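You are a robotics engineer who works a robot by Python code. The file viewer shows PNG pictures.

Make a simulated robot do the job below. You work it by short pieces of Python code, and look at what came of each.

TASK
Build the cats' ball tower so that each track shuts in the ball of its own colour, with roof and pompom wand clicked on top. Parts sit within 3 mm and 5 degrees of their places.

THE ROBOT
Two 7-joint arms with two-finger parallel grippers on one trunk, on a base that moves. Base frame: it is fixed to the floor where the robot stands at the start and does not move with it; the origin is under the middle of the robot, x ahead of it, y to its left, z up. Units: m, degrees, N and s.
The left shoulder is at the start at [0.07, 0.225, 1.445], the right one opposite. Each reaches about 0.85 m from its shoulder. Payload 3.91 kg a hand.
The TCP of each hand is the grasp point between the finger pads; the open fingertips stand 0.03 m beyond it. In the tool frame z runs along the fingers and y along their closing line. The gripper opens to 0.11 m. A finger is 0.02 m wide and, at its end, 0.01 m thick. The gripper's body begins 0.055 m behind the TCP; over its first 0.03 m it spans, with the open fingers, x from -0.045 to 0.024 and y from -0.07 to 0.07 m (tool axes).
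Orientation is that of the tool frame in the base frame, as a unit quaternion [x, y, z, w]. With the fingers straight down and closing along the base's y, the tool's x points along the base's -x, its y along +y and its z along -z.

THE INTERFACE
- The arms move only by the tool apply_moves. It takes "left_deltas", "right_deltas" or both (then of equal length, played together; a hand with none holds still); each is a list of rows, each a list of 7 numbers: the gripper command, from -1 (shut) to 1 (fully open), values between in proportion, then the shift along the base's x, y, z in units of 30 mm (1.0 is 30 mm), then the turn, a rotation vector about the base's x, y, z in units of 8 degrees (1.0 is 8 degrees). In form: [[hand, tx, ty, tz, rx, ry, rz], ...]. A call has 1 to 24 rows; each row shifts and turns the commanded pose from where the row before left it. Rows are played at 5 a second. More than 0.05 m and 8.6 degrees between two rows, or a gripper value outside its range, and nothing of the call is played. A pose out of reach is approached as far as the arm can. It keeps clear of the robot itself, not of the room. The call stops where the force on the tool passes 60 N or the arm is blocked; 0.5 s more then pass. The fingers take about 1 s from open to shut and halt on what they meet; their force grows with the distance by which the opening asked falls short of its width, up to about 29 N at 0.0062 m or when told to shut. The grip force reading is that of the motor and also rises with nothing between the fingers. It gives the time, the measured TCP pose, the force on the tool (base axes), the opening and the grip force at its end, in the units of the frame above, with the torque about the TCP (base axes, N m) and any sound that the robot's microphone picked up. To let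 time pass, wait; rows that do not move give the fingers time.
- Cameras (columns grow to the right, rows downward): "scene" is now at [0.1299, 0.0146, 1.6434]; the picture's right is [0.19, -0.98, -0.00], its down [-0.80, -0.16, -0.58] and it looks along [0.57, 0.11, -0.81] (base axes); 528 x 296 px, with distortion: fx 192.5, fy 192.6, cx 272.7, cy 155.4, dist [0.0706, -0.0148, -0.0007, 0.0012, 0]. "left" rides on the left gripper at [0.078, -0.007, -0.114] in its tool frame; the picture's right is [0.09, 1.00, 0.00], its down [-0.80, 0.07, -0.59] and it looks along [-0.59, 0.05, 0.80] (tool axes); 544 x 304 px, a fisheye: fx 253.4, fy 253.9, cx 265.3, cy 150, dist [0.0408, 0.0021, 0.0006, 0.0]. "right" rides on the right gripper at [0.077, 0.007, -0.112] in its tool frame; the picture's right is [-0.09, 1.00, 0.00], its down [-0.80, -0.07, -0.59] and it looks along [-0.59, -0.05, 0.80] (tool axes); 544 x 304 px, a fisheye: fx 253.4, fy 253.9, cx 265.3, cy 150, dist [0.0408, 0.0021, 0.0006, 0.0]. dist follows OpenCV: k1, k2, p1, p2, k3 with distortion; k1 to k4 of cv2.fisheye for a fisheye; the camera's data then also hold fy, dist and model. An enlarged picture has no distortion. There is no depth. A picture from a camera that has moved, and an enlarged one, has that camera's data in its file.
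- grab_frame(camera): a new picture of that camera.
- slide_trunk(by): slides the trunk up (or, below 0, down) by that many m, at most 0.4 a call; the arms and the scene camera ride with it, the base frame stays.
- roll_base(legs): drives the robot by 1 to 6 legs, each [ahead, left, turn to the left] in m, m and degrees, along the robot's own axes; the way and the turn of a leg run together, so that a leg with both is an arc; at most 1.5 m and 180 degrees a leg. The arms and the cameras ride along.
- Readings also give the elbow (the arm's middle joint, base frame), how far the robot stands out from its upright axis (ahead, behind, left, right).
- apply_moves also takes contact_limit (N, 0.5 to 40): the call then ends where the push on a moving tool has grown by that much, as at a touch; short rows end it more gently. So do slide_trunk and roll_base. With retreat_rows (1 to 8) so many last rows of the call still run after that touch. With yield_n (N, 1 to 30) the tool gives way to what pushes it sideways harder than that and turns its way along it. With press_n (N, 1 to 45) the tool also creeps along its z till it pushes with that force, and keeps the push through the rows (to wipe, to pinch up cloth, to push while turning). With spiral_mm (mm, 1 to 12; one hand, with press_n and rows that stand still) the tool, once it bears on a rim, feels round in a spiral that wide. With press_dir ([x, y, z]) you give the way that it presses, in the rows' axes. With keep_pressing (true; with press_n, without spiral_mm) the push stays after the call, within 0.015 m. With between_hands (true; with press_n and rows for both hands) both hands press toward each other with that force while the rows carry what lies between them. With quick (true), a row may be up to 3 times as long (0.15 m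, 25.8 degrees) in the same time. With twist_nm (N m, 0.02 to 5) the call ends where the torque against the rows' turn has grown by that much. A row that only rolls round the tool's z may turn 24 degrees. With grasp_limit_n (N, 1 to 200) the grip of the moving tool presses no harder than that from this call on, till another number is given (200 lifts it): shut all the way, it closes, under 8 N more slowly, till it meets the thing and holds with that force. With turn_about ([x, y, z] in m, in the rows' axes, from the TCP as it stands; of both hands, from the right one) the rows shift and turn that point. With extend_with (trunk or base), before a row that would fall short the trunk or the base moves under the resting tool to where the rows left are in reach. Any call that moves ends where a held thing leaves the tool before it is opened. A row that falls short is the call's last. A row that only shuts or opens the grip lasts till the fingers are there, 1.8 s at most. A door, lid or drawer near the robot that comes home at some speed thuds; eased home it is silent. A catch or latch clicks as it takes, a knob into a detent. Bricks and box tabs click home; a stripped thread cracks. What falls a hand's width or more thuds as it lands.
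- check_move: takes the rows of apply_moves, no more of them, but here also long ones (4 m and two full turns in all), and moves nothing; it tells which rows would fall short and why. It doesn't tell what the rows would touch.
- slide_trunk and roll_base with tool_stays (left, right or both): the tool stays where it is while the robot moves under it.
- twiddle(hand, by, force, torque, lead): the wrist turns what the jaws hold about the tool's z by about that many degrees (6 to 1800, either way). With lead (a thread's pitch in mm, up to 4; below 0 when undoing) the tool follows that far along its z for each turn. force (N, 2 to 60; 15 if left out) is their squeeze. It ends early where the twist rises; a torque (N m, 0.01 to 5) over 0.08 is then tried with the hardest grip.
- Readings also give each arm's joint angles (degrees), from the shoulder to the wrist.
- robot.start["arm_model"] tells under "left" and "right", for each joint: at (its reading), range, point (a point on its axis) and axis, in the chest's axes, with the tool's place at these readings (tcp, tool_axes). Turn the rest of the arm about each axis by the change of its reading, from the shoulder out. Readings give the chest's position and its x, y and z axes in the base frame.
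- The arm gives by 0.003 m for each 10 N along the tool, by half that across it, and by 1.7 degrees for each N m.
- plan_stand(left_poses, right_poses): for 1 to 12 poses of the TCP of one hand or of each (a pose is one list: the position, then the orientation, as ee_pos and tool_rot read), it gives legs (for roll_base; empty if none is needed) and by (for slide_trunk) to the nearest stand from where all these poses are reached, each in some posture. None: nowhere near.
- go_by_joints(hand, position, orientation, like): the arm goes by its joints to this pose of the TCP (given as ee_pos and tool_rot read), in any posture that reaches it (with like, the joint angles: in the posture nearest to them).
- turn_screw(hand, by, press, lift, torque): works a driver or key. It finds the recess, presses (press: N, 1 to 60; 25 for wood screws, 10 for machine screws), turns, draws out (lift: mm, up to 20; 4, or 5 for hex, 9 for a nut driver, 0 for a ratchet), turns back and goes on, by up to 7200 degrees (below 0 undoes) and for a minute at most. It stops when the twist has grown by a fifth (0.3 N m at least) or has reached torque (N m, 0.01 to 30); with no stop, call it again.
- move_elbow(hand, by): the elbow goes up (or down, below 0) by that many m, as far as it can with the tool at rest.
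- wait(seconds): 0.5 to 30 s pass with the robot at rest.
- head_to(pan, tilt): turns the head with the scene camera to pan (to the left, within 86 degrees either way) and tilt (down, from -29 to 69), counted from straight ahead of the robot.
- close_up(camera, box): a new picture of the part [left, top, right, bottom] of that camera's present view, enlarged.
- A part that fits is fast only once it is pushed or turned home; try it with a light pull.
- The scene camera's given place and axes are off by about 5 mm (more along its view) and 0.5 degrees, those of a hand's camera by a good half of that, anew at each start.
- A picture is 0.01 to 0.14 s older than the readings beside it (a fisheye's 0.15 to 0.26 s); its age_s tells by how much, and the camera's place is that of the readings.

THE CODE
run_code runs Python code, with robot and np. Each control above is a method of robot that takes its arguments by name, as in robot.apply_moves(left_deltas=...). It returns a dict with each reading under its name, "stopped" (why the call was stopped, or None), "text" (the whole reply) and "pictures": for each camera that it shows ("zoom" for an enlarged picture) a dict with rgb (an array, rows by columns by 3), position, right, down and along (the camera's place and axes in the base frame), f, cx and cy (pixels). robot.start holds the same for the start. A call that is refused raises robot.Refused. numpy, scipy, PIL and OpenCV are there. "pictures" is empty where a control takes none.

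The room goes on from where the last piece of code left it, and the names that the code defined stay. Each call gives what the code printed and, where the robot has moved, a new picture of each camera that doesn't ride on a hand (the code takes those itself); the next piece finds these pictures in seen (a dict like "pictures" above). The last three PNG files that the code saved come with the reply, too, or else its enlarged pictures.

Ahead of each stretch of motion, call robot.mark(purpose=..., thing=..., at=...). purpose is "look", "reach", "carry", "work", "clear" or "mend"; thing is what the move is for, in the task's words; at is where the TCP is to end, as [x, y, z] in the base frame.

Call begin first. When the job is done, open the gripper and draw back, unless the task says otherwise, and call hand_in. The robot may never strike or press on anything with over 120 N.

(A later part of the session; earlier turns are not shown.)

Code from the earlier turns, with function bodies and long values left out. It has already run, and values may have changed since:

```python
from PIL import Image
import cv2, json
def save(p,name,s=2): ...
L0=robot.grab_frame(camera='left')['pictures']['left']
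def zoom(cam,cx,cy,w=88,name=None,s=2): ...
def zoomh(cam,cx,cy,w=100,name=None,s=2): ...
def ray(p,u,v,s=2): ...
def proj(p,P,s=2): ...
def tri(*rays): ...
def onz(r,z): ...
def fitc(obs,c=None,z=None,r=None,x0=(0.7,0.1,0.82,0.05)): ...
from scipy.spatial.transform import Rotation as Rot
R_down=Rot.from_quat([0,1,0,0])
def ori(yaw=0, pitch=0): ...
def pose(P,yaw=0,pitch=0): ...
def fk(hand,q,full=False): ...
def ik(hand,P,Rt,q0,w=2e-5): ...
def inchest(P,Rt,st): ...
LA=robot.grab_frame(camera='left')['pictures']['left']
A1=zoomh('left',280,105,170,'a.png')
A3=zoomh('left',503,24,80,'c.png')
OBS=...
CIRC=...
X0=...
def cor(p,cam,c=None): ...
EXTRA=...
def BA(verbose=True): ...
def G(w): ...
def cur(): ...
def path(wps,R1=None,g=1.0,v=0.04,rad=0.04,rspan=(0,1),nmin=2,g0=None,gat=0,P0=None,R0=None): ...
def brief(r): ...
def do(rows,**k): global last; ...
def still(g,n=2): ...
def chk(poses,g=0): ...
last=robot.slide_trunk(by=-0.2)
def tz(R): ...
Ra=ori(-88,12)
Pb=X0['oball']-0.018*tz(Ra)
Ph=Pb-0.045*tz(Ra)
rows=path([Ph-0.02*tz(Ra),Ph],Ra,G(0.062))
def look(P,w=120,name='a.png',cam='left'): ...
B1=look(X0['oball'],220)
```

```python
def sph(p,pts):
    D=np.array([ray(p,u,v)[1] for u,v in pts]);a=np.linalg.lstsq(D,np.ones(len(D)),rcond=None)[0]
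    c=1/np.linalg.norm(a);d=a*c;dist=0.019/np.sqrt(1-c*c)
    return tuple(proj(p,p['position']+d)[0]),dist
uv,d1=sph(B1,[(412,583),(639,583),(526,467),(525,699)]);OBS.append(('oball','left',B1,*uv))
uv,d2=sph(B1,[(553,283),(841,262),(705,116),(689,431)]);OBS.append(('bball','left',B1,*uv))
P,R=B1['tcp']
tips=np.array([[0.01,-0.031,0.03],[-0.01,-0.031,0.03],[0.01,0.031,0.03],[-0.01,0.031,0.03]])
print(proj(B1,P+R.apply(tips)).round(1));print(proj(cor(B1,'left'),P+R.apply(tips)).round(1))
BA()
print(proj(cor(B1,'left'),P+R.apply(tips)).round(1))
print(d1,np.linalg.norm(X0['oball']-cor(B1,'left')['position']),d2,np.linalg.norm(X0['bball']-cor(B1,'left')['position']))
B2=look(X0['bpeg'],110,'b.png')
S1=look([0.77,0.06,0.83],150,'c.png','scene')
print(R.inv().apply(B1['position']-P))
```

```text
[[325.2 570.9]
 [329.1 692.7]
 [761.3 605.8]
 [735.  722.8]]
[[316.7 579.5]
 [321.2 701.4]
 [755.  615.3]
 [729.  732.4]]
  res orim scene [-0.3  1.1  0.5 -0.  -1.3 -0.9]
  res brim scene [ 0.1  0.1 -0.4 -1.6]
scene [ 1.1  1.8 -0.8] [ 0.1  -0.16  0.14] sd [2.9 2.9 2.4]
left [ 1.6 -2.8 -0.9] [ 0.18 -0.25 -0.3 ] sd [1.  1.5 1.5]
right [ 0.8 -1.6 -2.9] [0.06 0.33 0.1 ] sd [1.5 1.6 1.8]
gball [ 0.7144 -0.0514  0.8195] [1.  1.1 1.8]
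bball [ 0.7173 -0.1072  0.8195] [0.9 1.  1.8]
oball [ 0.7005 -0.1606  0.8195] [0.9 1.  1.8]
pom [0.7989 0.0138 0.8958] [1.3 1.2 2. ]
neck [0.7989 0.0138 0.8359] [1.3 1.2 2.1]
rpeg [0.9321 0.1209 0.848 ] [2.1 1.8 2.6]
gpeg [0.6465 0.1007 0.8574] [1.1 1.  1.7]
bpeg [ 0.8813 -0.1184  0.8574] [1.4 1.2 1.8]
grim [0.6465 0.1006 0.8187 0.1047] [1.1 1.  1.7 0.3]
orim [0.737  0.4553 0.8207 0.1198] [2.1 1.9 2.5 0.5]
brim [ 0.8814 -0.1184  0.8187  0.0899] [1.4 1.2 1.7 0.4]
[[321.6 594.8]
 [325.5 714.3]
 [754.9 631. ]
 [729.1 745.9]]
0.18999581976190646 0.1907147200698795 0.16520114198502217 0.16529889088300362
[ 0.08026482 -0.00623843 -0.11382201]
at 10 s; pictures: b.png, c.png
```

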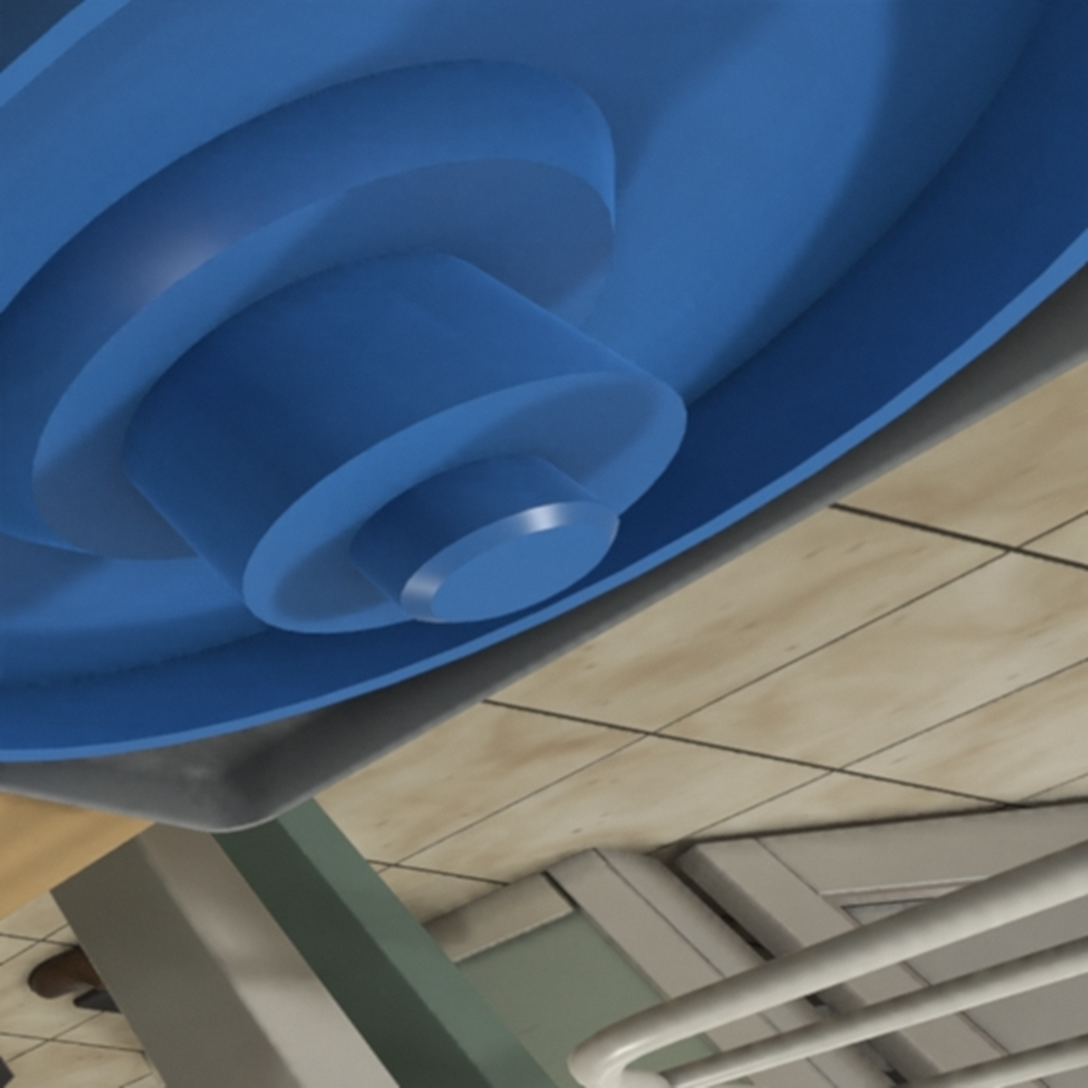

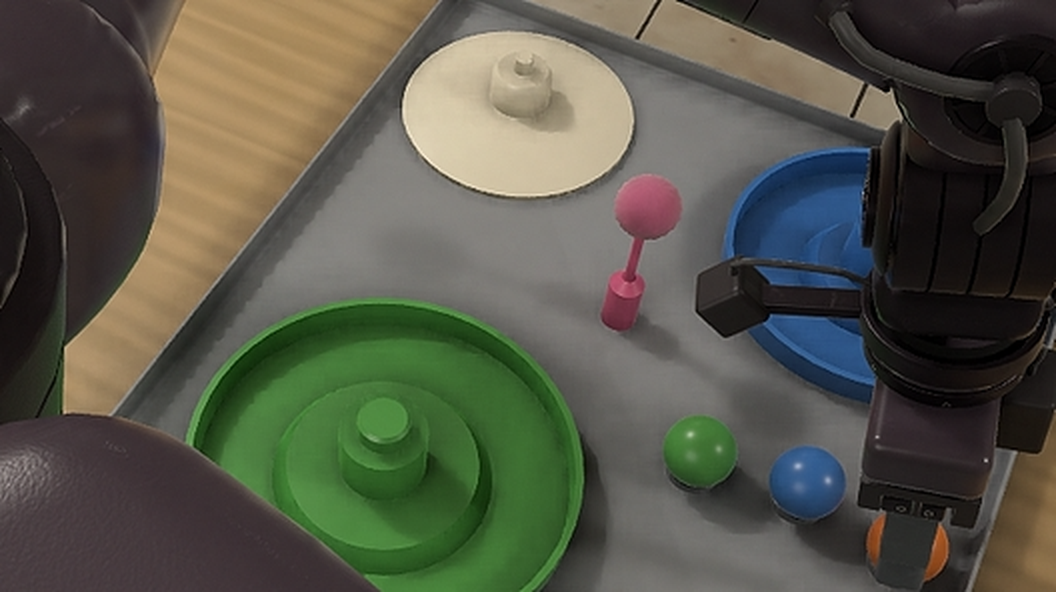

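```python
print(LA['position'],A1['position'],LA['along'],A1['along'])
def Mc(p): return np.stack([p['right'],p['down'],p['along']],1)
MNT=[]
def addm(p,P,R): MNT.append((R.inv().apply(p['position']-np.array(P)),R.inv()*Rot.from_matrix(Mc(p))))
addm(L0,robot.start['left_ee_pos'],Rot.from_quat(robot.start['left_tool_rot']))
addm(LA,[0.6628,-0.0422,1.1001],Rot.from_quat([0.316,0.949,0,0]))
addm(A1,[0.663,-0.0434,1.0988],Rot.from_quat([0.316,0.949,0,-0.001]))
addm(B1,*B1['tcp'])
for t,R in MNT: print(t.round(4),R.as_rotvec(degrees=True).round(2))
print(last['left_ee_pos'],last['left_tool_rot'],last['pictures'].keys())
```

```text
[5.9640e-01 5.0000e-04 1.2125e+00] [ 5.9800e-01 -8.0000e-04  1.2118e+00] [ 0.505  -0.3127 -0.8045] [ 0.5038 -0.312  -0.8055]
[ 0.0796 -0.0063 -0.1122] [-29.49 -26.9   81.79]
[ 0.0787 -0.0056 -0.1124] [-29.42 -26.94  81.81]
[ 0.0778 -0.0049 -0.1128] [-29.46 -26.92  81.86]
[ 0.0803 -0.0062 -0.1138] [-29.48 -26.84  81.87]
[0.7017, -0.1486, 0.8771] [0.69, 0.716, -0.072, 0.076] dict_keys([])
at 10 s; pictures: none, as the robot has not moved
```

```python
RM=Rot.concatenate([m[1] for m in MNT]).mean();TM=np.array([0.078,-0.007,-0.114])
def toolof(p):
    R=Rot.from_matrix(Mc(p))*RM.inv();return p['position']-R.apply(TM),R
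def intool(p,X):
    P,R=toolof(p);return R.inv().apply(np.array(X)-P)
P,R=toolof(B1)
X0['fl']=P+R.apply([0,-0.031,0.03]);X0['fr']=P+R.apply([0,0.031,0.03])
OBS+=[('fl','left',B1,330.5,627),('fr','left',B1,756,663.5),('bpeg','left',B2,523,570),
('rpeg','scene',S1,525,59),('pom','scene',S1,649,206),('neck','scene',S1,628,278),('gpeg','scene',S1,382,417),('gball','scene',S1,700,451),('bball','scene',S1,807.5,483)]
EXTRA+=[lambda X:(intool(B1,(X['fl']+X['fr'])/2)-[0,0,0.03])/[4e-4,4e-4,1e-3],lambda X:(intool(B1,X['fr'])-intool(B1,X['fl'])-[0,0.062,0])/[2e-4,1e-3,2e-4]]
BA()
print(toolof(B1)[0],intool(B1,X0['oball']))
```

```text
res gpeg scene [ 0.1 -1.3 -0.3]
  res brim scene [ 0.2 -0.1 -0.  -1.7]
scene [ 5.5  2.1 -1. ] [ 0.16 -0.34  0.13] sd [1.7 1.6 1.9]
left [ 1.4 -0.9 -1. ] [ 0.28 -0.32 -0.31] sd [0.6 0.7 1.1]
right [ 0.7 -0.9 -3.3] [0.05 0.33 0.12] sd [1.5 1.5 1.8]
gball [ 0.7144 -0.0523  0.8211] [0.7 0.8 1.2]
bball [ 0.7171 -0.108   0.8211] [0.6 0.8 1.2]
oball [ 0.7004 -0.1613  0.8212] [0.5 0.8 1.2]
pom [0.7988 0.0128 0.8975] [1.  0.8 1.5]
neck [0.7988 0.0128 0.8373] [1.  0.8 1.6]
rpeg [0.9315 0.1195 0.8495] [1.9 1.3 2. ]
gpeg [0.6468 0.1    0.859 ] [0.8 0.8 1.2]
bpeg [ 0.8812 -0.1191  0.859 ] [1.  1.  1.2]
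grim [0.6468 0.0999 0.8199 0.1047] [0.8 0.8 1.2 0.2]
orim [0.7377 0.4545 0.8214 0.1198] [1.7 1.6 2.2 0.5]
brim [ 0.8812 -0.1191  0.82    0.0897] [1.  1.  1.2 0.4]
fl [ 0.6715 -0.1536  0.8465] [0.5 0.4 0.9]
fr [ 0.7341 -0.1513  0.8467] [0.5 0.4 0.9]
[ 0.7024694  -0.14633589  0.87640382] [-0.00307449 -0.00281462  0.0570962 ]
at 10 s; pictures: none, as the robot has not moved
```

```python
LOG=[]
def cur():
    f=robot.grab_frame(camera='left')['pictures']['left']
    return toolof(f)
def do(rows,**k):
    global last
    for i in range(0,len(rows),24):
        last=robot.apply_moves(left_deltas=rows[i:i+24],**k)
        if last['stopped']: break
    brief(last);P,R=cur();LOG.append((P,R,last['left_ee_pos'],last['left_joint angles']))
    e=(R*R_down.inv()).as_euler('ZYX',degrees=True)
    print('   camTCP',P.round(4),'yaw,pitch,roll',np.round([e[0],-e[1],e[2]],2),'stopped',last['stopped']);return last
def mark(p,t,at): robot.mark(purpose=p,thing=t,at=[float(a) for a in at])
Pb=X0['oball']-0.018*tz(Ra);print(Pb)
mark('reach','orange ball',Pb)
do(path([Pb],Ra,G(0.062),v=0.015))
do(still(-1,1),grasp_limit_n=15)
B3=look(X0['oball'],220)
```

```text
[ 0.70022945 -0.15754944  0.83879012]
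clock: 10.7 | left_ee_pos: [0.6999, -0.159, 0.8384] | left_tool_rot: [0.69, 0.716, -0.071, 0.075] | left_contact_force: [0.1, 0.3, -0.5] | left_wrist_torque: [0.03, 0.0, 0.02] | left_width: 0.062 | left_finger_force: 0.1 | left_joint angles: [74.7, 48.2, -97.3, 95.6, -60.0, -10.8, 82.7] | left_elbow: [0.6738, 0.1716, 1.1875] | left joints allow a turn about the tool's z of: [270.0, -100.0] | chest position: [0.1943, -0.0168, 1.2446]
   camTCP [ 0.7005 -0.1592  0.8383] yaw,pitch,roll [-8.793e+01  1.199e+01 -1.000e-02] stopped None
clock: 12.7 | left_ee_pos: [0.7, -0.1586, 0.8386] | left_tool_rot: [0.69, 0.716, -0.073, 0.078] | left_contact_force: [-0.2, -1.1, 0.6] | left_mean force: [-0.09, 0.06, 0.03] | left_wrist_torque: [-0.03, 0.0, 0.01] | left_width: 0.0366 | left_finger_force: 14.1 | left_joint angles: [74.6, 48.4, -97.2, 95.7, -59.8, -10.8, 82.5] | left_elbow: [0.6698, 0.1706, 1.1843] | left joints allow a turn about the tool's z of: [270.0, -100.0] | chest position: [0.1941, -0.0165, 1.2446]
   camTCP [ 0.7007 -0.1576  0.8374] yaw,pitch,roll [-8.791e+01  1.216e+01  7.000e-02] stopped None
at 13 s; pictures: scene, a.png
```

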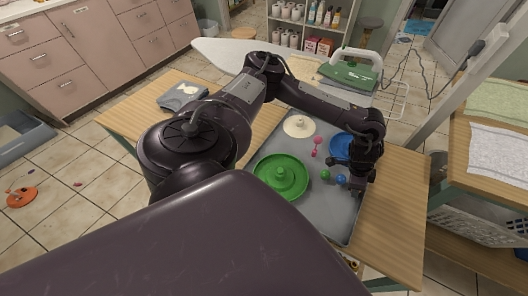

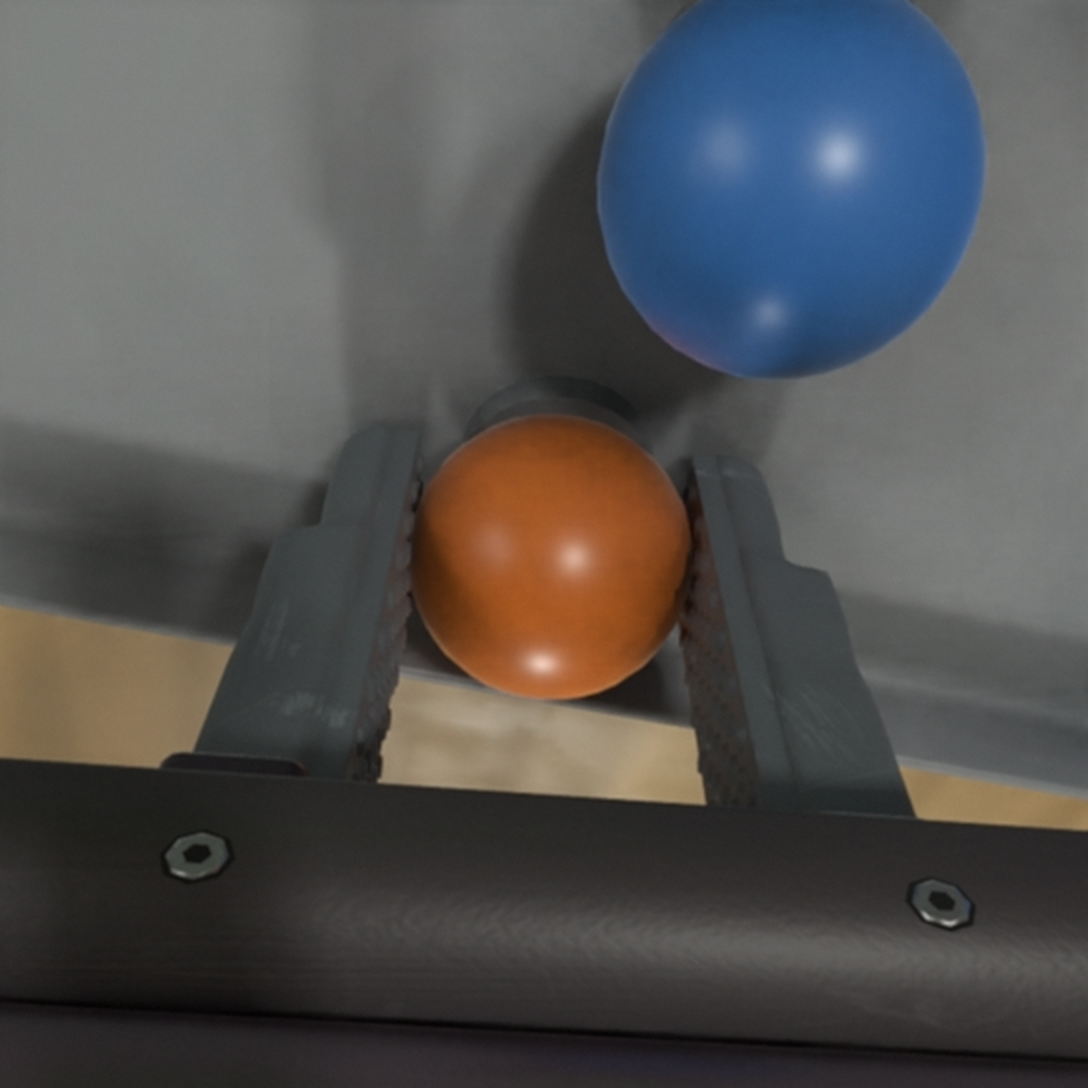

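```python
uv,d=sph(B3,[(411,556),(692,556),(551,414),(551,700)]);o,dd=ray(cor(B3,'left'),*uv);print('ball in tool',intool(B3,o+d*dd))
RT=ori(-50,12)
def hd(yaw): return np.array([np.cos(np.radians(yaw)),np.sin(np.radians(yaw)),0])
C=np.r_[X0['orim'][:2],0]
Bo=C-0.095*hd(-50)+[0,0,0.8214-0.016+0.019]
Pt=Bo-0.017*tz(RT);Ph=Pt+[0,0,0.06];print(Pt)
P,R=cur()
rows=path([P+[0,0,0.09],[0.68,0.15,0.93],Ph+[0,-0.02,0.03],Ph],RT,-1,v=0.045,rspan=(0.15,0.9));print(len(rows))
print(robot.check_move(left_deltas=rows)['text'])
chk([(P+[0,0,0.09],Ra),([0.68,0.15,0.93],ori(-70,12)),(Ph,RT),(Pt,RT),(C+[0,0,0.9],RT),(C+[0,0,1.03],RT)])
```

```text
ball in tool [-0.00142855  0.00041292  0.01816049]
[0.67439268 0.53000453 0.84102851]
20
every row is in reach
every row is in reach
at 13 s; pictures: scene
```

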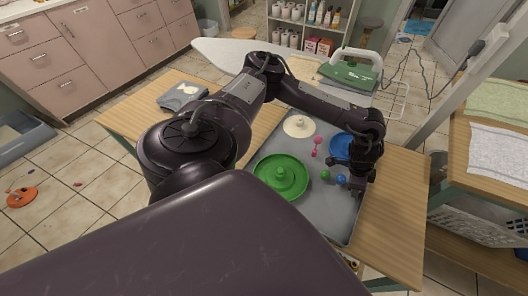

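```python
mark('carry','orange ball',Pt)
do(rows)
C1=look(C+[-0.03,0.04,0.83],300)
```

```text
clock: 17.9 | left_ee_pos: [0.6776, 0.5263, 0.9034] | left_tool_rot: [0.422, 0.901, -0.046, 0.091] | left_contact_force: [-0.1, -0.1, 0.0] | left_wrist_torque: [0.01, 0.03, -0.03] | left_width: 0.0366 | left_finger_force: 14.2 | left_joint angles: [74.6, 125.1, -108.3, 72.9, -56.6, 27.7, 29.4] | left_elbow: [0.4138, 0.42, 1.283] | left joints allow a turn about the tool's z of: [280.0, -160.0] | chest position: [0.1944, -0.0139, 1.2464]
   camTCP [0.6772 0.5275 0.9024] yaw,pitch,roll [-50.23  11.74  -0.44] stopped None
at 18 s; pictures: scene, a.png
```

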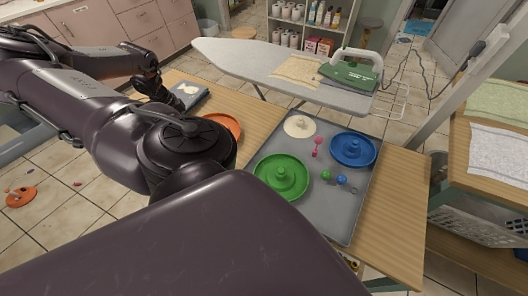

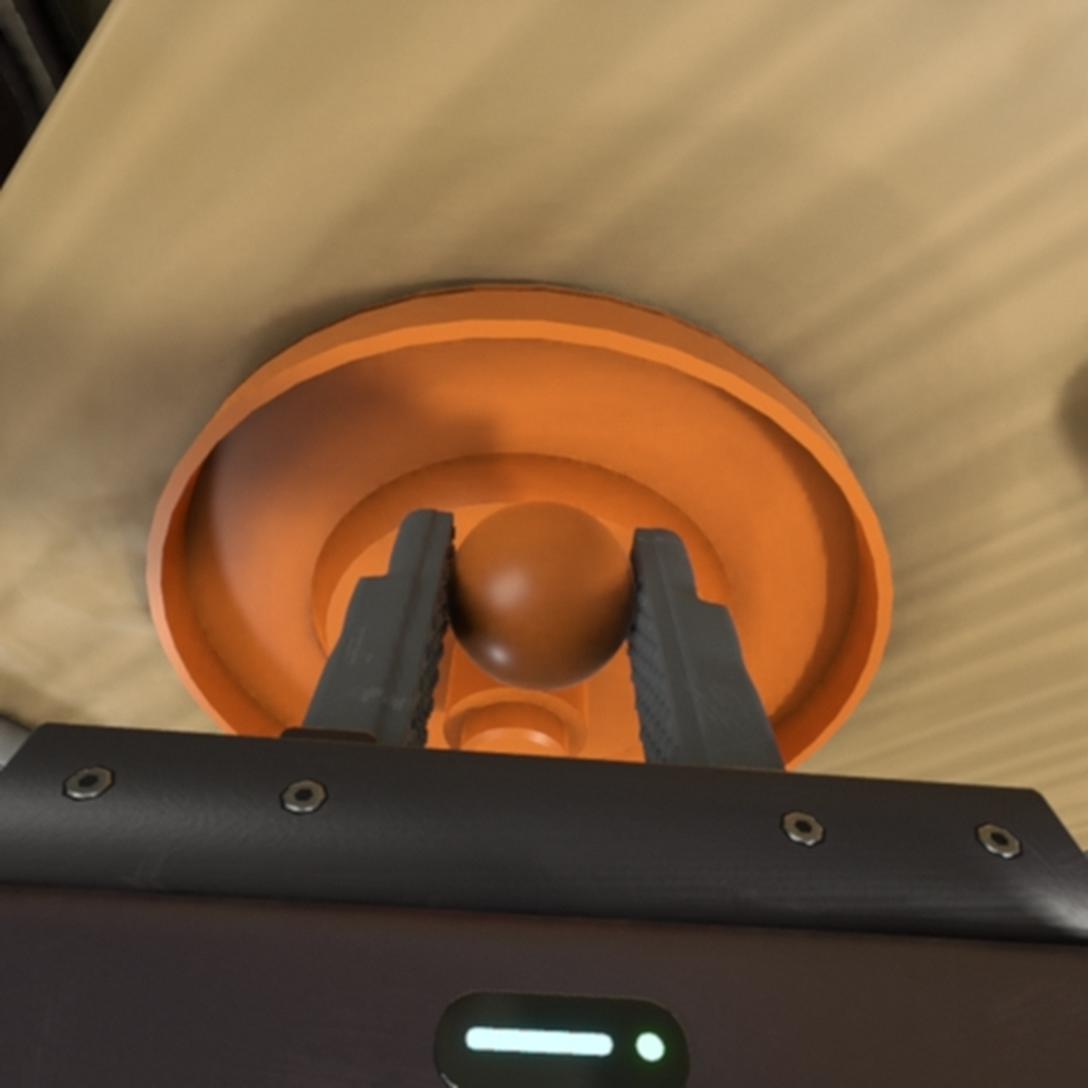

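```python
CIRC.append(('orim','left',C1,[(147,570),(893,600),(490,318),(300,363),(720,367),(230,730),(800,762),(195,440),(845,465)]))
BA()
def overlay(p,circs,name='a.png',cam='left',pts=[]):
    im=np.array(Image.fromarray(p['rgb'].astype(np.uint8)).resize((p['rgb'].shape[1]*2,p['rgb'].shape[0]*2),Image.LANCZOS))
    pc=cor(p,cam)
    for x,y,z,r in circs:
        t=np.linspace(0,2*np.pi,72 if r>0.03 else 24,endpoint=False);PP=np.stack([x+r*np.cos(t),y+r*np.sin(t),z+0*t],1)
        PP=PP[(PP-pc['position'])@pc['along']>0.01]
        for u,v in proj(pc,PP): cv2.circle(im,(int(round(u)),int(round(v))),1,(0,255,255),-1)
    for q in pts:
        u,v=proj(pc,np.array(q))[0];cv2.drawMarker(im,(int(round(u)),int(round(v))),(255,0,0),cv2.MARKER_CROSS,12,1)
    Image.fromarray(im).save(name)
x,y,z,r=X0['orim']
print('foot',fitc([(cor(C1,'left'),[(510,453),(311,605),(728,590),(380,490),(640,487)]),(cor(A3,'left'),[(601,745),(680,828),(800,380)])],c=np.array([x,y])))
overlay(C1,[(x,y,z,r),(x,y,z-0.015,0.075),(x,y,z+0.027,0.023),(x,y,z+0.039,0.012)])
print(cur()[0])
```

```text
res gpeg scene [ 0.  -1.4 -0.3]
  res orim scene [-0.5  0.5 -0.3 -0.3 -1.3 -0.8]
  res brim scene [ 0.1 -0.1 -0.2 -1.6]
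scene [ 5.5  2.1 -0.8] [ 0.2  -0.33  0.19] sd [1.6 1.6 1.8]
left [ 1.2 -1.1 -1.4] [ 0.21 -0.28 -0.23] sd [0.5 0.7 1. ]
right [ 0.8 -1.  -3.4] [0.04 0.32 0.16] sd [1.5 1.5 1.8]
gball [ 0.7146 -0.0522  0.8214] [0.7 0.7 1.2]
bball [ 0.7172 -0.1079  0.8214] [0.5 0.7 1.2]
oball [ 0.7004 -0.1612  0.8215] [0.5 0.7 1.2]
pom [0.7991 0.0128 0.8978] [0.9 0.7 1.5]
neck [0.7991 0.0127 0.8376] [0.9 0.7 1.6]
rpeg [0.932  0.1194 0.85  ] [1.9 1.1 2. ]
gpeg [0.6471 0.1001 0.8592] [0.7 0.7 1.2]
bpeg [ 0.8816 -0.1192  0.8592] [1.  0.8 1.2]
grim [0.6471 0.1    0.8202 0.1047] [0.7 0.6 1.2 0.2]
orim [0.7371 0.4528 0.8243 0.1197] [0.5 0.7 1.1 0.2]
brim [ 0.8817 -0.1193  0.8203  0.0898] [1.  0.8 1.2 0.4]
fl [ 0.6714 -0.1536  0.8465] [0.4 0.4 0.9]
fr [ 0.7341 -0.1513  0.8467] [0.5 0.4 0.9]
foot (array([0.7371, 0.4528]), np.float64(0.8071), np.float64(0.0734), 0.0014)
[0.67720567 0.5274907  0.90240045]
at 18 s; pictures: a.png
```

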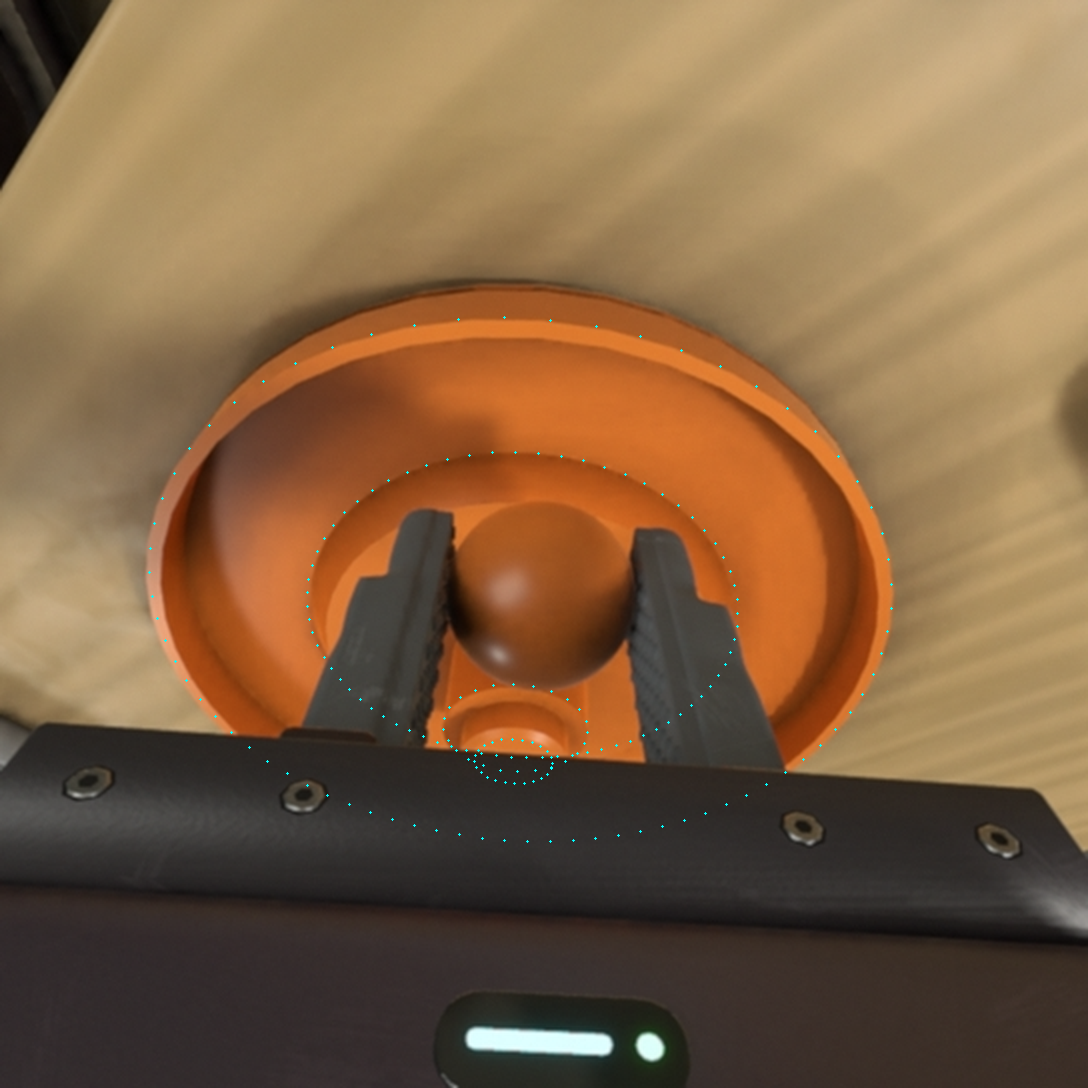

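```python
C=np.r_[X0['orim'][:2],0]
Bo=C-0.094*hd(-50)+[0,0,0.808+0.019]
Pt=Bo-RT.apply([-0.0014,0,0.018]);print(Pt)
mark('carry','orange ball',Pt)
do(path([Pt+[0,0,0.008]],RT,-1,v=0.02))
do(path([Pt-[0,0,0.003]],None,-1,v=0.002),contact_limit=2.5)
C2=look(C+[-0.05,0.06,0.83],300)
```

```text
[0.67338309 0.52868456 0.84431558]
clock: 19.2 | left_ee_pos: [0.6704, 0.5293, 0.8532] | left_tool_rot: [0.419, 0.902, -0.042, 0.095] | left_contact_force: [-0.1, 0.2, -0.1] | left_wrist_torque: [0.02, 0.02, 0.01] | left_width: 0.0366 | left_finger_force: 13.8 | left_joint angles: [83.1, 122.8, -119.9, 69.0, -50.9, 26.1, 29.1] | left_elbow: [0.422, 0.4228, 1.2529] | left joints allow a turn about the tool's z of: [270.0, -160.0] | chest position: [0.1938, -0.0129, 1.2456]
   camTCP [0.6706 0.5301 0.8517] yaw,pitch,roll [-49.86  12.06   0.23] stopped None
clock: 21.1 | left_ee_pos: [0.675, 0.527, 0.8434] | left_tool_rot: [0.42, 0.902, -0.042, 0.095] | left_contact_force: [-0.7, 0.0, 1.7] | left_wrist_torque: [-0.01, 0.02, -0.02] | left_width: 0.0366 | left_finger_force: 13.2 | left_joint angles: [84.5, 121.7, -122.1, 68.2, -49.8, 26.0, 29.7] | left_elbow: [0.4284, 0.4242, 1.2512] | left joints allow a turn about the tool's z of: [270.0, -170.0] | chest position: [0.1935, -0.0132, 1.2456]
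   camTCP [0.6752 0.5276 0.8437] yaw,pitch,roll [-49.9   12.04   0.24] stopped None
at 21 s; pictures: scene, a.png
```

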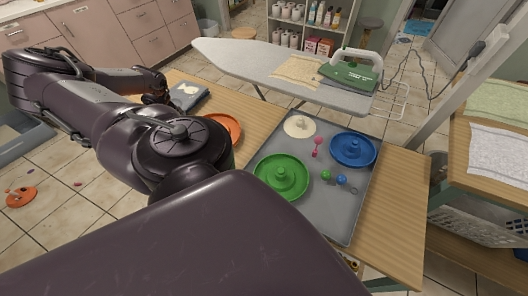

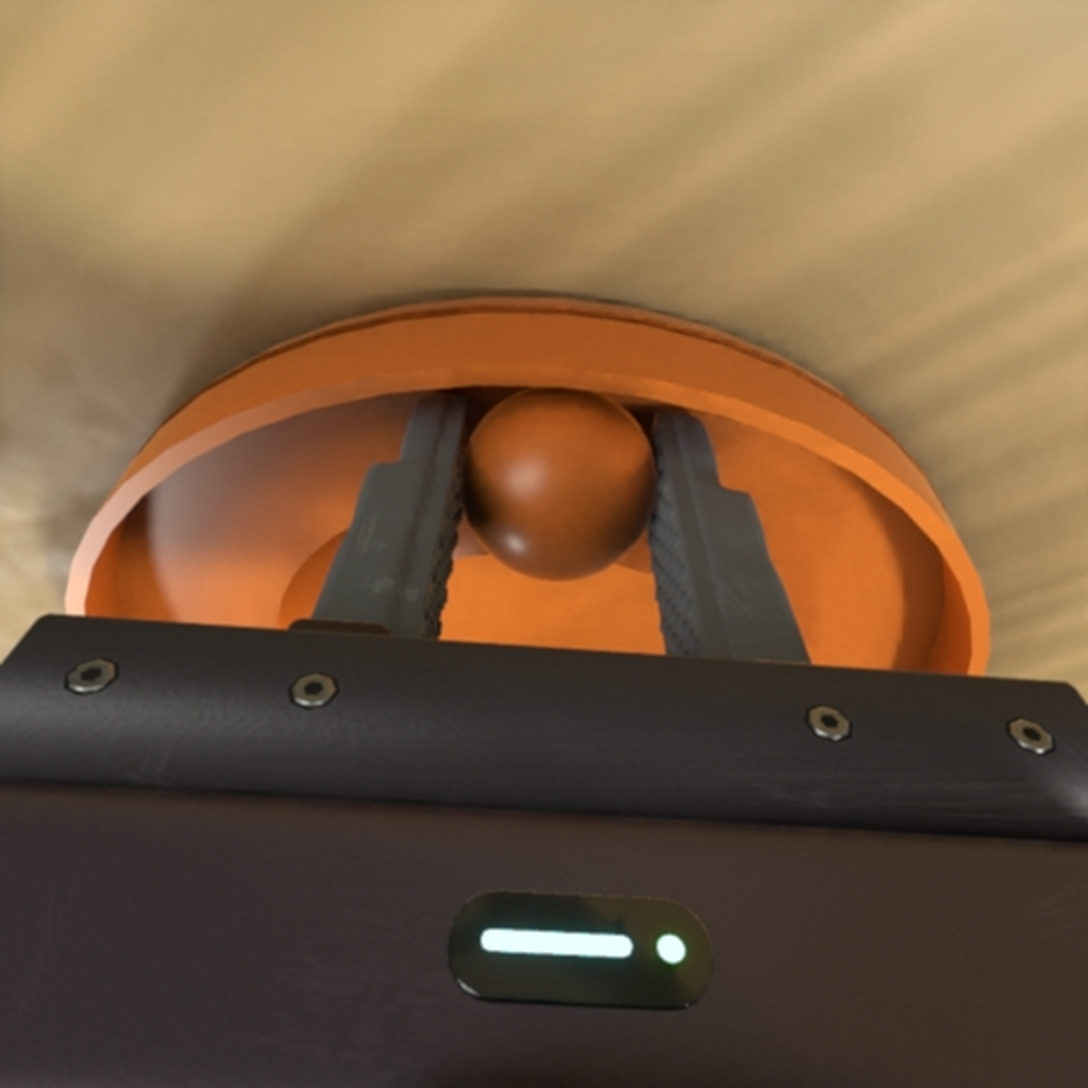

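```python
CMD=[np.array([0.674,0.5285,0.8413]),Rot.from_euler('ZYX',[-49.85,-12.08,0.3],degrees=True)*R_down]
def path_c(wps,R1=None,g=1.0,**k): return path(wps,R1,g,P0=CMD[0],R0=CMD[1],**k)
def ypr(R):
    e=(R*R_down.inv()).as_euler('ZYX',degrees=True);return [round(float(a),2) for a in (e[0],-e[1],e[2])]
def meas():
    P,R=cur();return (P+np.array(last['left_ee_pos']))/2,R
def do(rows,**k):
    global last
    for i in range(0,len(rows),24):
        last=robot.apply_moves(left_deltas=rows[i:i+24],**k)
        if last['stopped']: break
    for r_ in rows:
        CMD[0]=CMD[0]+np.array(r_[1:4])*0.03;CMD[1]=Rot.from_rotvec(np.array(r_[4:7])*8.0,degrees=True)*CMD[1]
    brief(last);P,R=cur();LOG.append((P,R,last['left_ee_pos'],last['left_joint angles'],CMD[0].copy()))
    if last['stopped'] or 'press_n' in k or 'yield_n' in k: CMD[:]=meas()
    print('   camTCP',P.round(4),ypr(R),'CMD',CMD[0].round(4),ypr(CMD[1]),'stopped',last['stopped']);return last
Pv=C+[0,0,0.91]-0.004*hd(-50)
mark('clear','orange ball',Pv)
do(still(G(0.05),1))
C3=look(C+[-0.05,0.06,0.83],300,'b.png')
do(path_c([CMD[0]+[0,0,0.07],Pv],RT,G(0.075),g0=G(0.05),gat=0.25,v=0.03,rad=0.03)+still(G(0.075),1))
C4=look(C+[0,0,0.845],130,'a.png')
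C5=look(C+[-0.02,0.025,0.82],350,'c.png')
```

```text
clock: 21.9 | left_ee_pos: [0.675, 0.5285, 0.8436] | left_tool_rot: [0.42, 0.902, -0.043, 0.095] | left_contact_force: [0.2, 0.2, -0.1] | left_mean force: [-0.25, -0.04, 0.58] | left_wrist_torque: [-0.03, 0.02, -0.03] | left_width: 0.0507 | left_finger_force: 0.1 | left_joint angles: [84.4, 121.6, -122.1, 68.0, -49.8, 26.1, 29.6] | left_elbow: [0.4301, 0.4252, 1.2485] | left joints allow a turn about the tool's z of: [270.0, -170.0] | chest position: [0.1937, -0.013, 1.2455]
   camTCP [0.6747 0.5291 0.8429] [-49.93, 11.92, 0.24] CMD [0.674  0.5285 0.8413] [-49.85, 12.08, 0.3] stopped None
clock: 23.9 | left_ee_pos: [0.7345, 0.4564, 0.9104] | left_tool_rot: [0.42, 0.901, -0.044, 0.095] | left_contact_force: [0.2, 0.1, 0.3] | left_wrist_torque: [0.02, -0.01, 0.0] | left_width: 0.0748 | left_finger_force: 0.1 | left_joint angles: [77.5, 121.0, -102.5, 79.8, -60.4, 19.9, 38.9] | left_elbow: [0.4347, 0.422, 1.2692] | left joints allow a turn about the tool's z of: [290.0, -140.0] | chest position: [0.1941, -0.0132, 1.2453]
   camTCP [0.7347 0.4571 0.9103] [-50.11, 12.06, -0.07] CMD [0.7345 0.4558 0.91  ] [-50.0, 12.0, 0.0] stopped None
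at 24 s; pictures: scene, b.png, a.png, c.png
```

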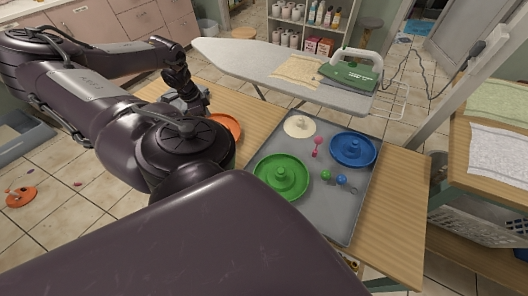

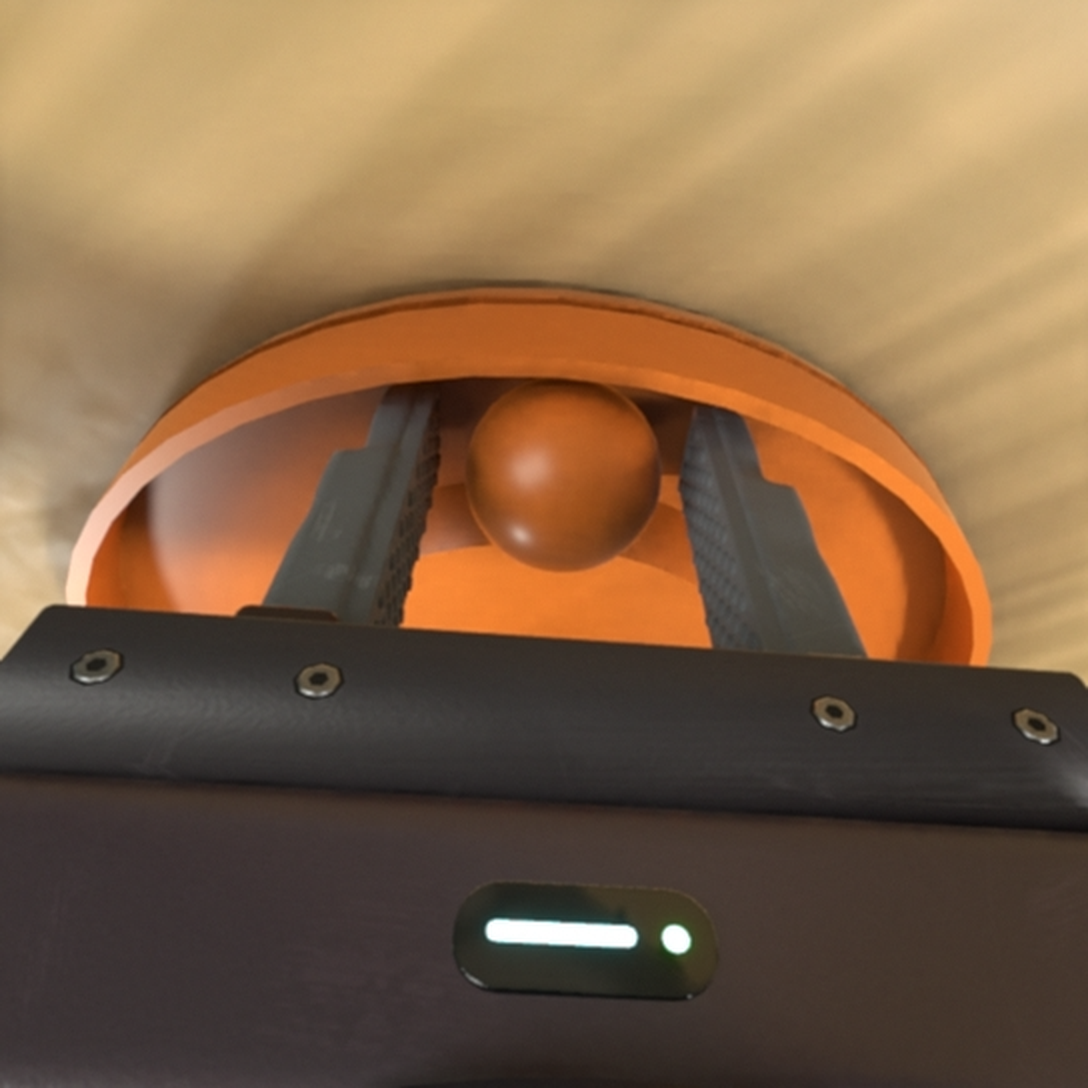

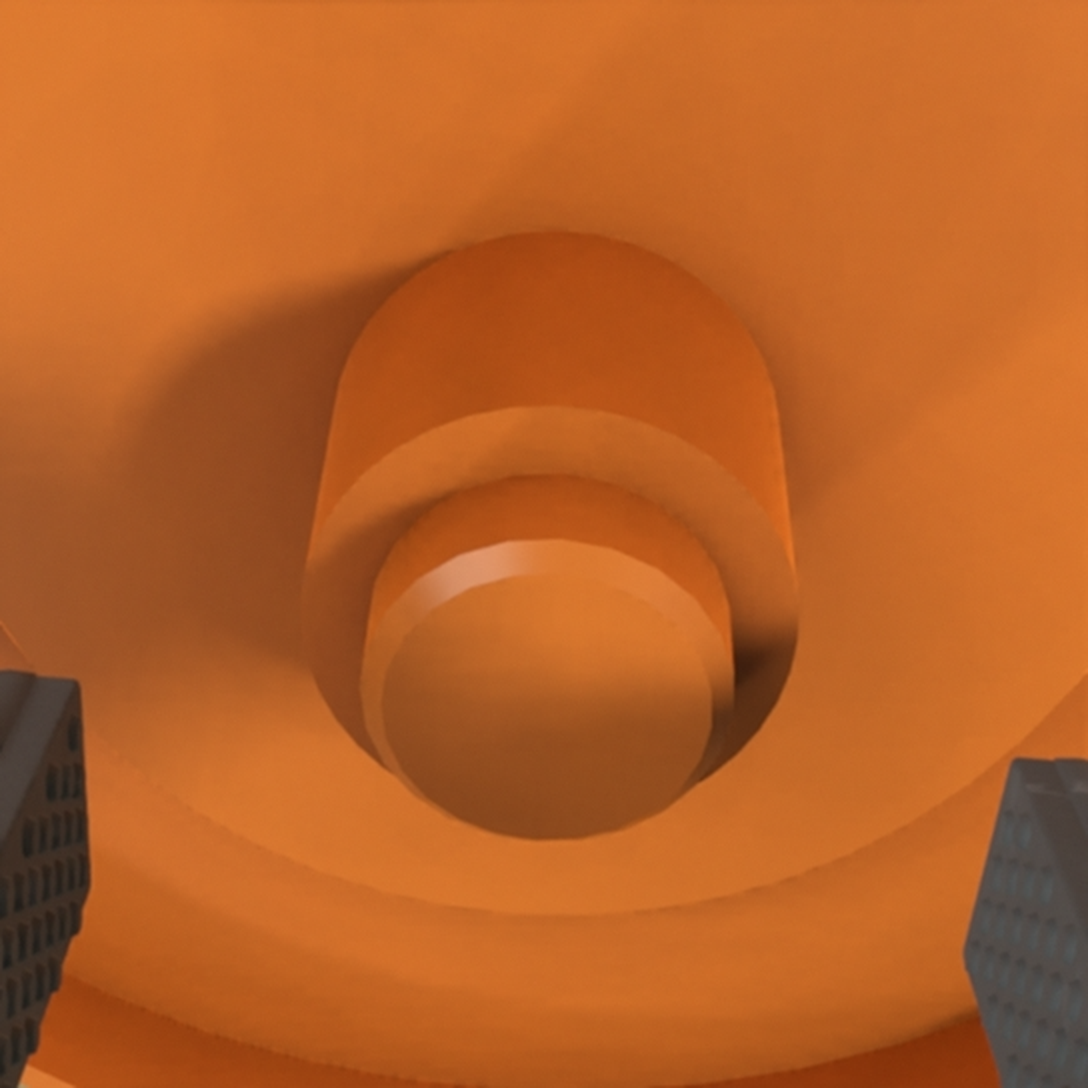

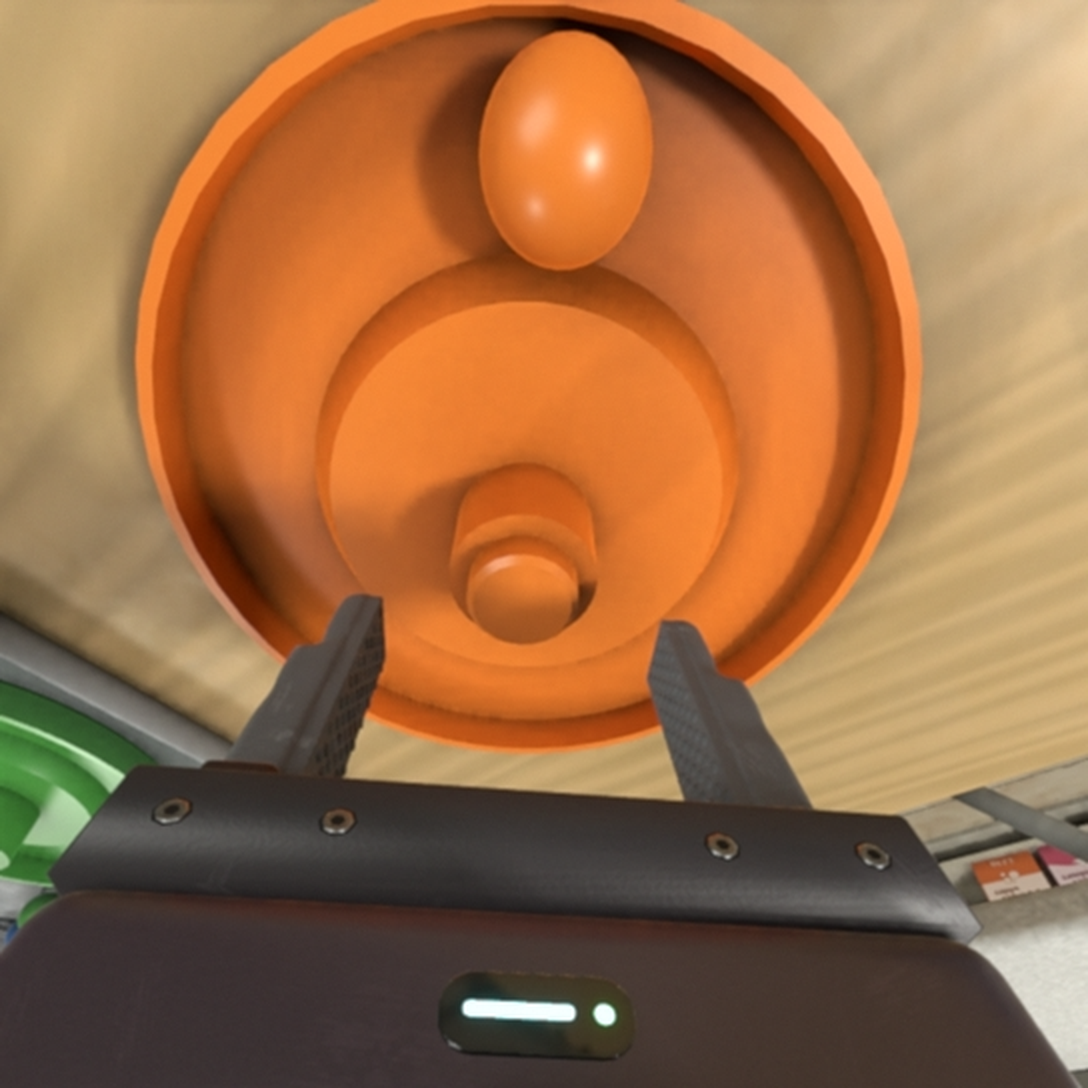

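```python
CIRC+=[('orim','left',C5,[(135,365),(921,372),(530,752),(207,133),(850,140),(215,597),(850,595),(327,24),(740,30)]),
('opeg','left',C4,[(383,706),(712,706),(550,574),(548,840)]),('opeg','left',A3,[(1044,535),(1060,558)]),
('ohub','left',C4,[(302,620),(799,615),(548,405),(400,447),(700,452),(765,724),(342,729)]),('ohub','left',C1,[(515,687),(445,722),(586,725)]),
('ofoot','left',C4,[(555,231),(400,292),(710,294)]),
('oplat','left',C5,[(329,482),(724,482),(527,301),(527,667)])]
X0['opeg']=[0.737,0.453,0.863,0.015];X0['ohub']=[0.737,0.453,0.851,0.023];X0['ofoot']=[0.737,0.453,0.82,0.023];X0['oplat']=[0.737,0.453,0.82,0.066]
EXTRA+=[lambda X:(X['opeg'][:2]-X['orim'][:2])/2e-4,lambda X:(X['ohub'][:2]-X['orim'][:2])/2e-4,lambda X:(X['oplat'][:2]-X['orim'][:2])/2e-4,lambda X:(X['ofoot'][:3]-X['oplat'][:3])/2e-4]
BA()
RG=ori(-65,12)
Pg=np.r_[X0['gpeg'][:2],0.853]-0.004*hd(-65)
mark('reach','green track',Pg)
do(path_c([Pg+[0.005,0.02,0.065],Pg+[0,0,0.05]],RG,G(0.075),v=0.045)+still(G(0.075),1))
D1=look(np.r_[X0['gpeg'][:2],0.841],130,'a.png')
D2=look(np.r_[X0['gpeg'][:2],0.82]-0.03*hd(-65),350,'b.png')
```

```text
res rpeg scene [0.7 0.5 0.9]
  res gpeg scene [-0.1 -1.4 -0.3]
  res orim scene [-1.1 -0.5 -1.2 -1.1 -2.  -1.3]
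  res orim left [-1.4 -0.9  1.   1. ]
  res orim left [-1.  -1.4 -1.7 -0.1 -0.6 -0.9]
  res brim scene [-0.2 -0.3 -0.6 -1.5]
  res orim left [ 1.1  0.   1.2  0.8  0.7 -1.  -1.2  1.2  0.2]
  res orim left [ 0.1 -0.5  0.8 -0.5 -1.   1.2  2.1 -0.8 -0.7]
  res opeg left [ 1.4 -0.1]
  res ohub left [ 1.5  0.4 -0.2]
scene [ 5.4  1.8 -0.5] [ 0.25 -0.32  0.26] sd [1.6 1.6 1.8]
left [ 1.3 -1.  -2.6] [ 0.11 -0.27 -0.15] sd [0.5 0.7 1. ]
right [ 0.9 -0.8 -3.8] [0.02 0.34 0.22] sd [1.5 1.5 1.8]
gball [ 0.715  -0.052   0.8221] [0.7 0.7 1.2]
bball [ 0.7175 -0.1076  0.8221] [0.5 0.6 1.2]
oball [ 0.7006 -0.1609  0.8222] [0.5 0.7 1.2]
pom [0.7995 0.0129 0.8987] [0.9 0.7 1.4]
neck [0.7995 0.0129 0.8386] [0.9 0.7 1.6]
rpeg [0.9324 0.1195 0.8512] [1.8 1.1 2. ]
gpeg [0.6474 0.1003 0.8602] [0.7 0.6 1.1]
bpeg [ 0.8822 -0.1191  0.8602] [0.9 0.7 1.1]
grim [0.6474 0.1002 0.8213 0.1048] [0.6 0.6 1.2 0.2]
orim [0.7384 0.4523 0.8254 0.1203] [0.5 0.6 1.  0.2]
brim [ 0.8822 -0.1192  0.8213  0.09  ] [0.9 0.7 1.2 0.4]
fl [ 0.6714 -0.1536  0.8467] [0.4 0.4 0.9]
fr [ 0.7343 -0.1513  0.8469] [0.5 0.4 0.9]
opeg [0.7386 0.4523 0.8659 0.0147] [0.5 0.6 1.1 0.3]
ohub [0.7386 0.4523 0.8533 0.023 ] [0.5 0.6 1.1 0.2]
ofoot [0.7385 0.4524 0.8229 0.0225] [0.5 0.7 1.4 0.5]
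oplat [0.7385 0.4524 0.8229 0.0658] [0.5 0.6 1.3 0.4]
clock: 27.0 | left_ee_pos: [0.6471, 0.1025, 0.9067] | left_tool_rot: [0.535, 0.838, -0.058, 0.087] | left_contact_force: [0.8, 0.6, -0.3] | left_wrist_torque: [0.01, -0.01, -0.02] | left_width: 0.0748 | left_finger_force: 0.1 | left_joint angles: [82.6, 107.1, -103.6, 133.8, -60.9, -11.5, 83.7] | left_elbow: [0.4988, 0.4034, 1.2502] | left joints allow a turn about the tool's z of: [250.0, -90.0] | chest position: [0.1942, -0.0151, 1.2446]
   camTCP [0.6476 0.1031 0.9055] [-65.17, 12.08, -0.13] CMD [0.6457 0.1039 0.903 ] [-65.0, 12.0, -0.0] stopped None
at 27 s; pictures: scene, a.png, b.png
```

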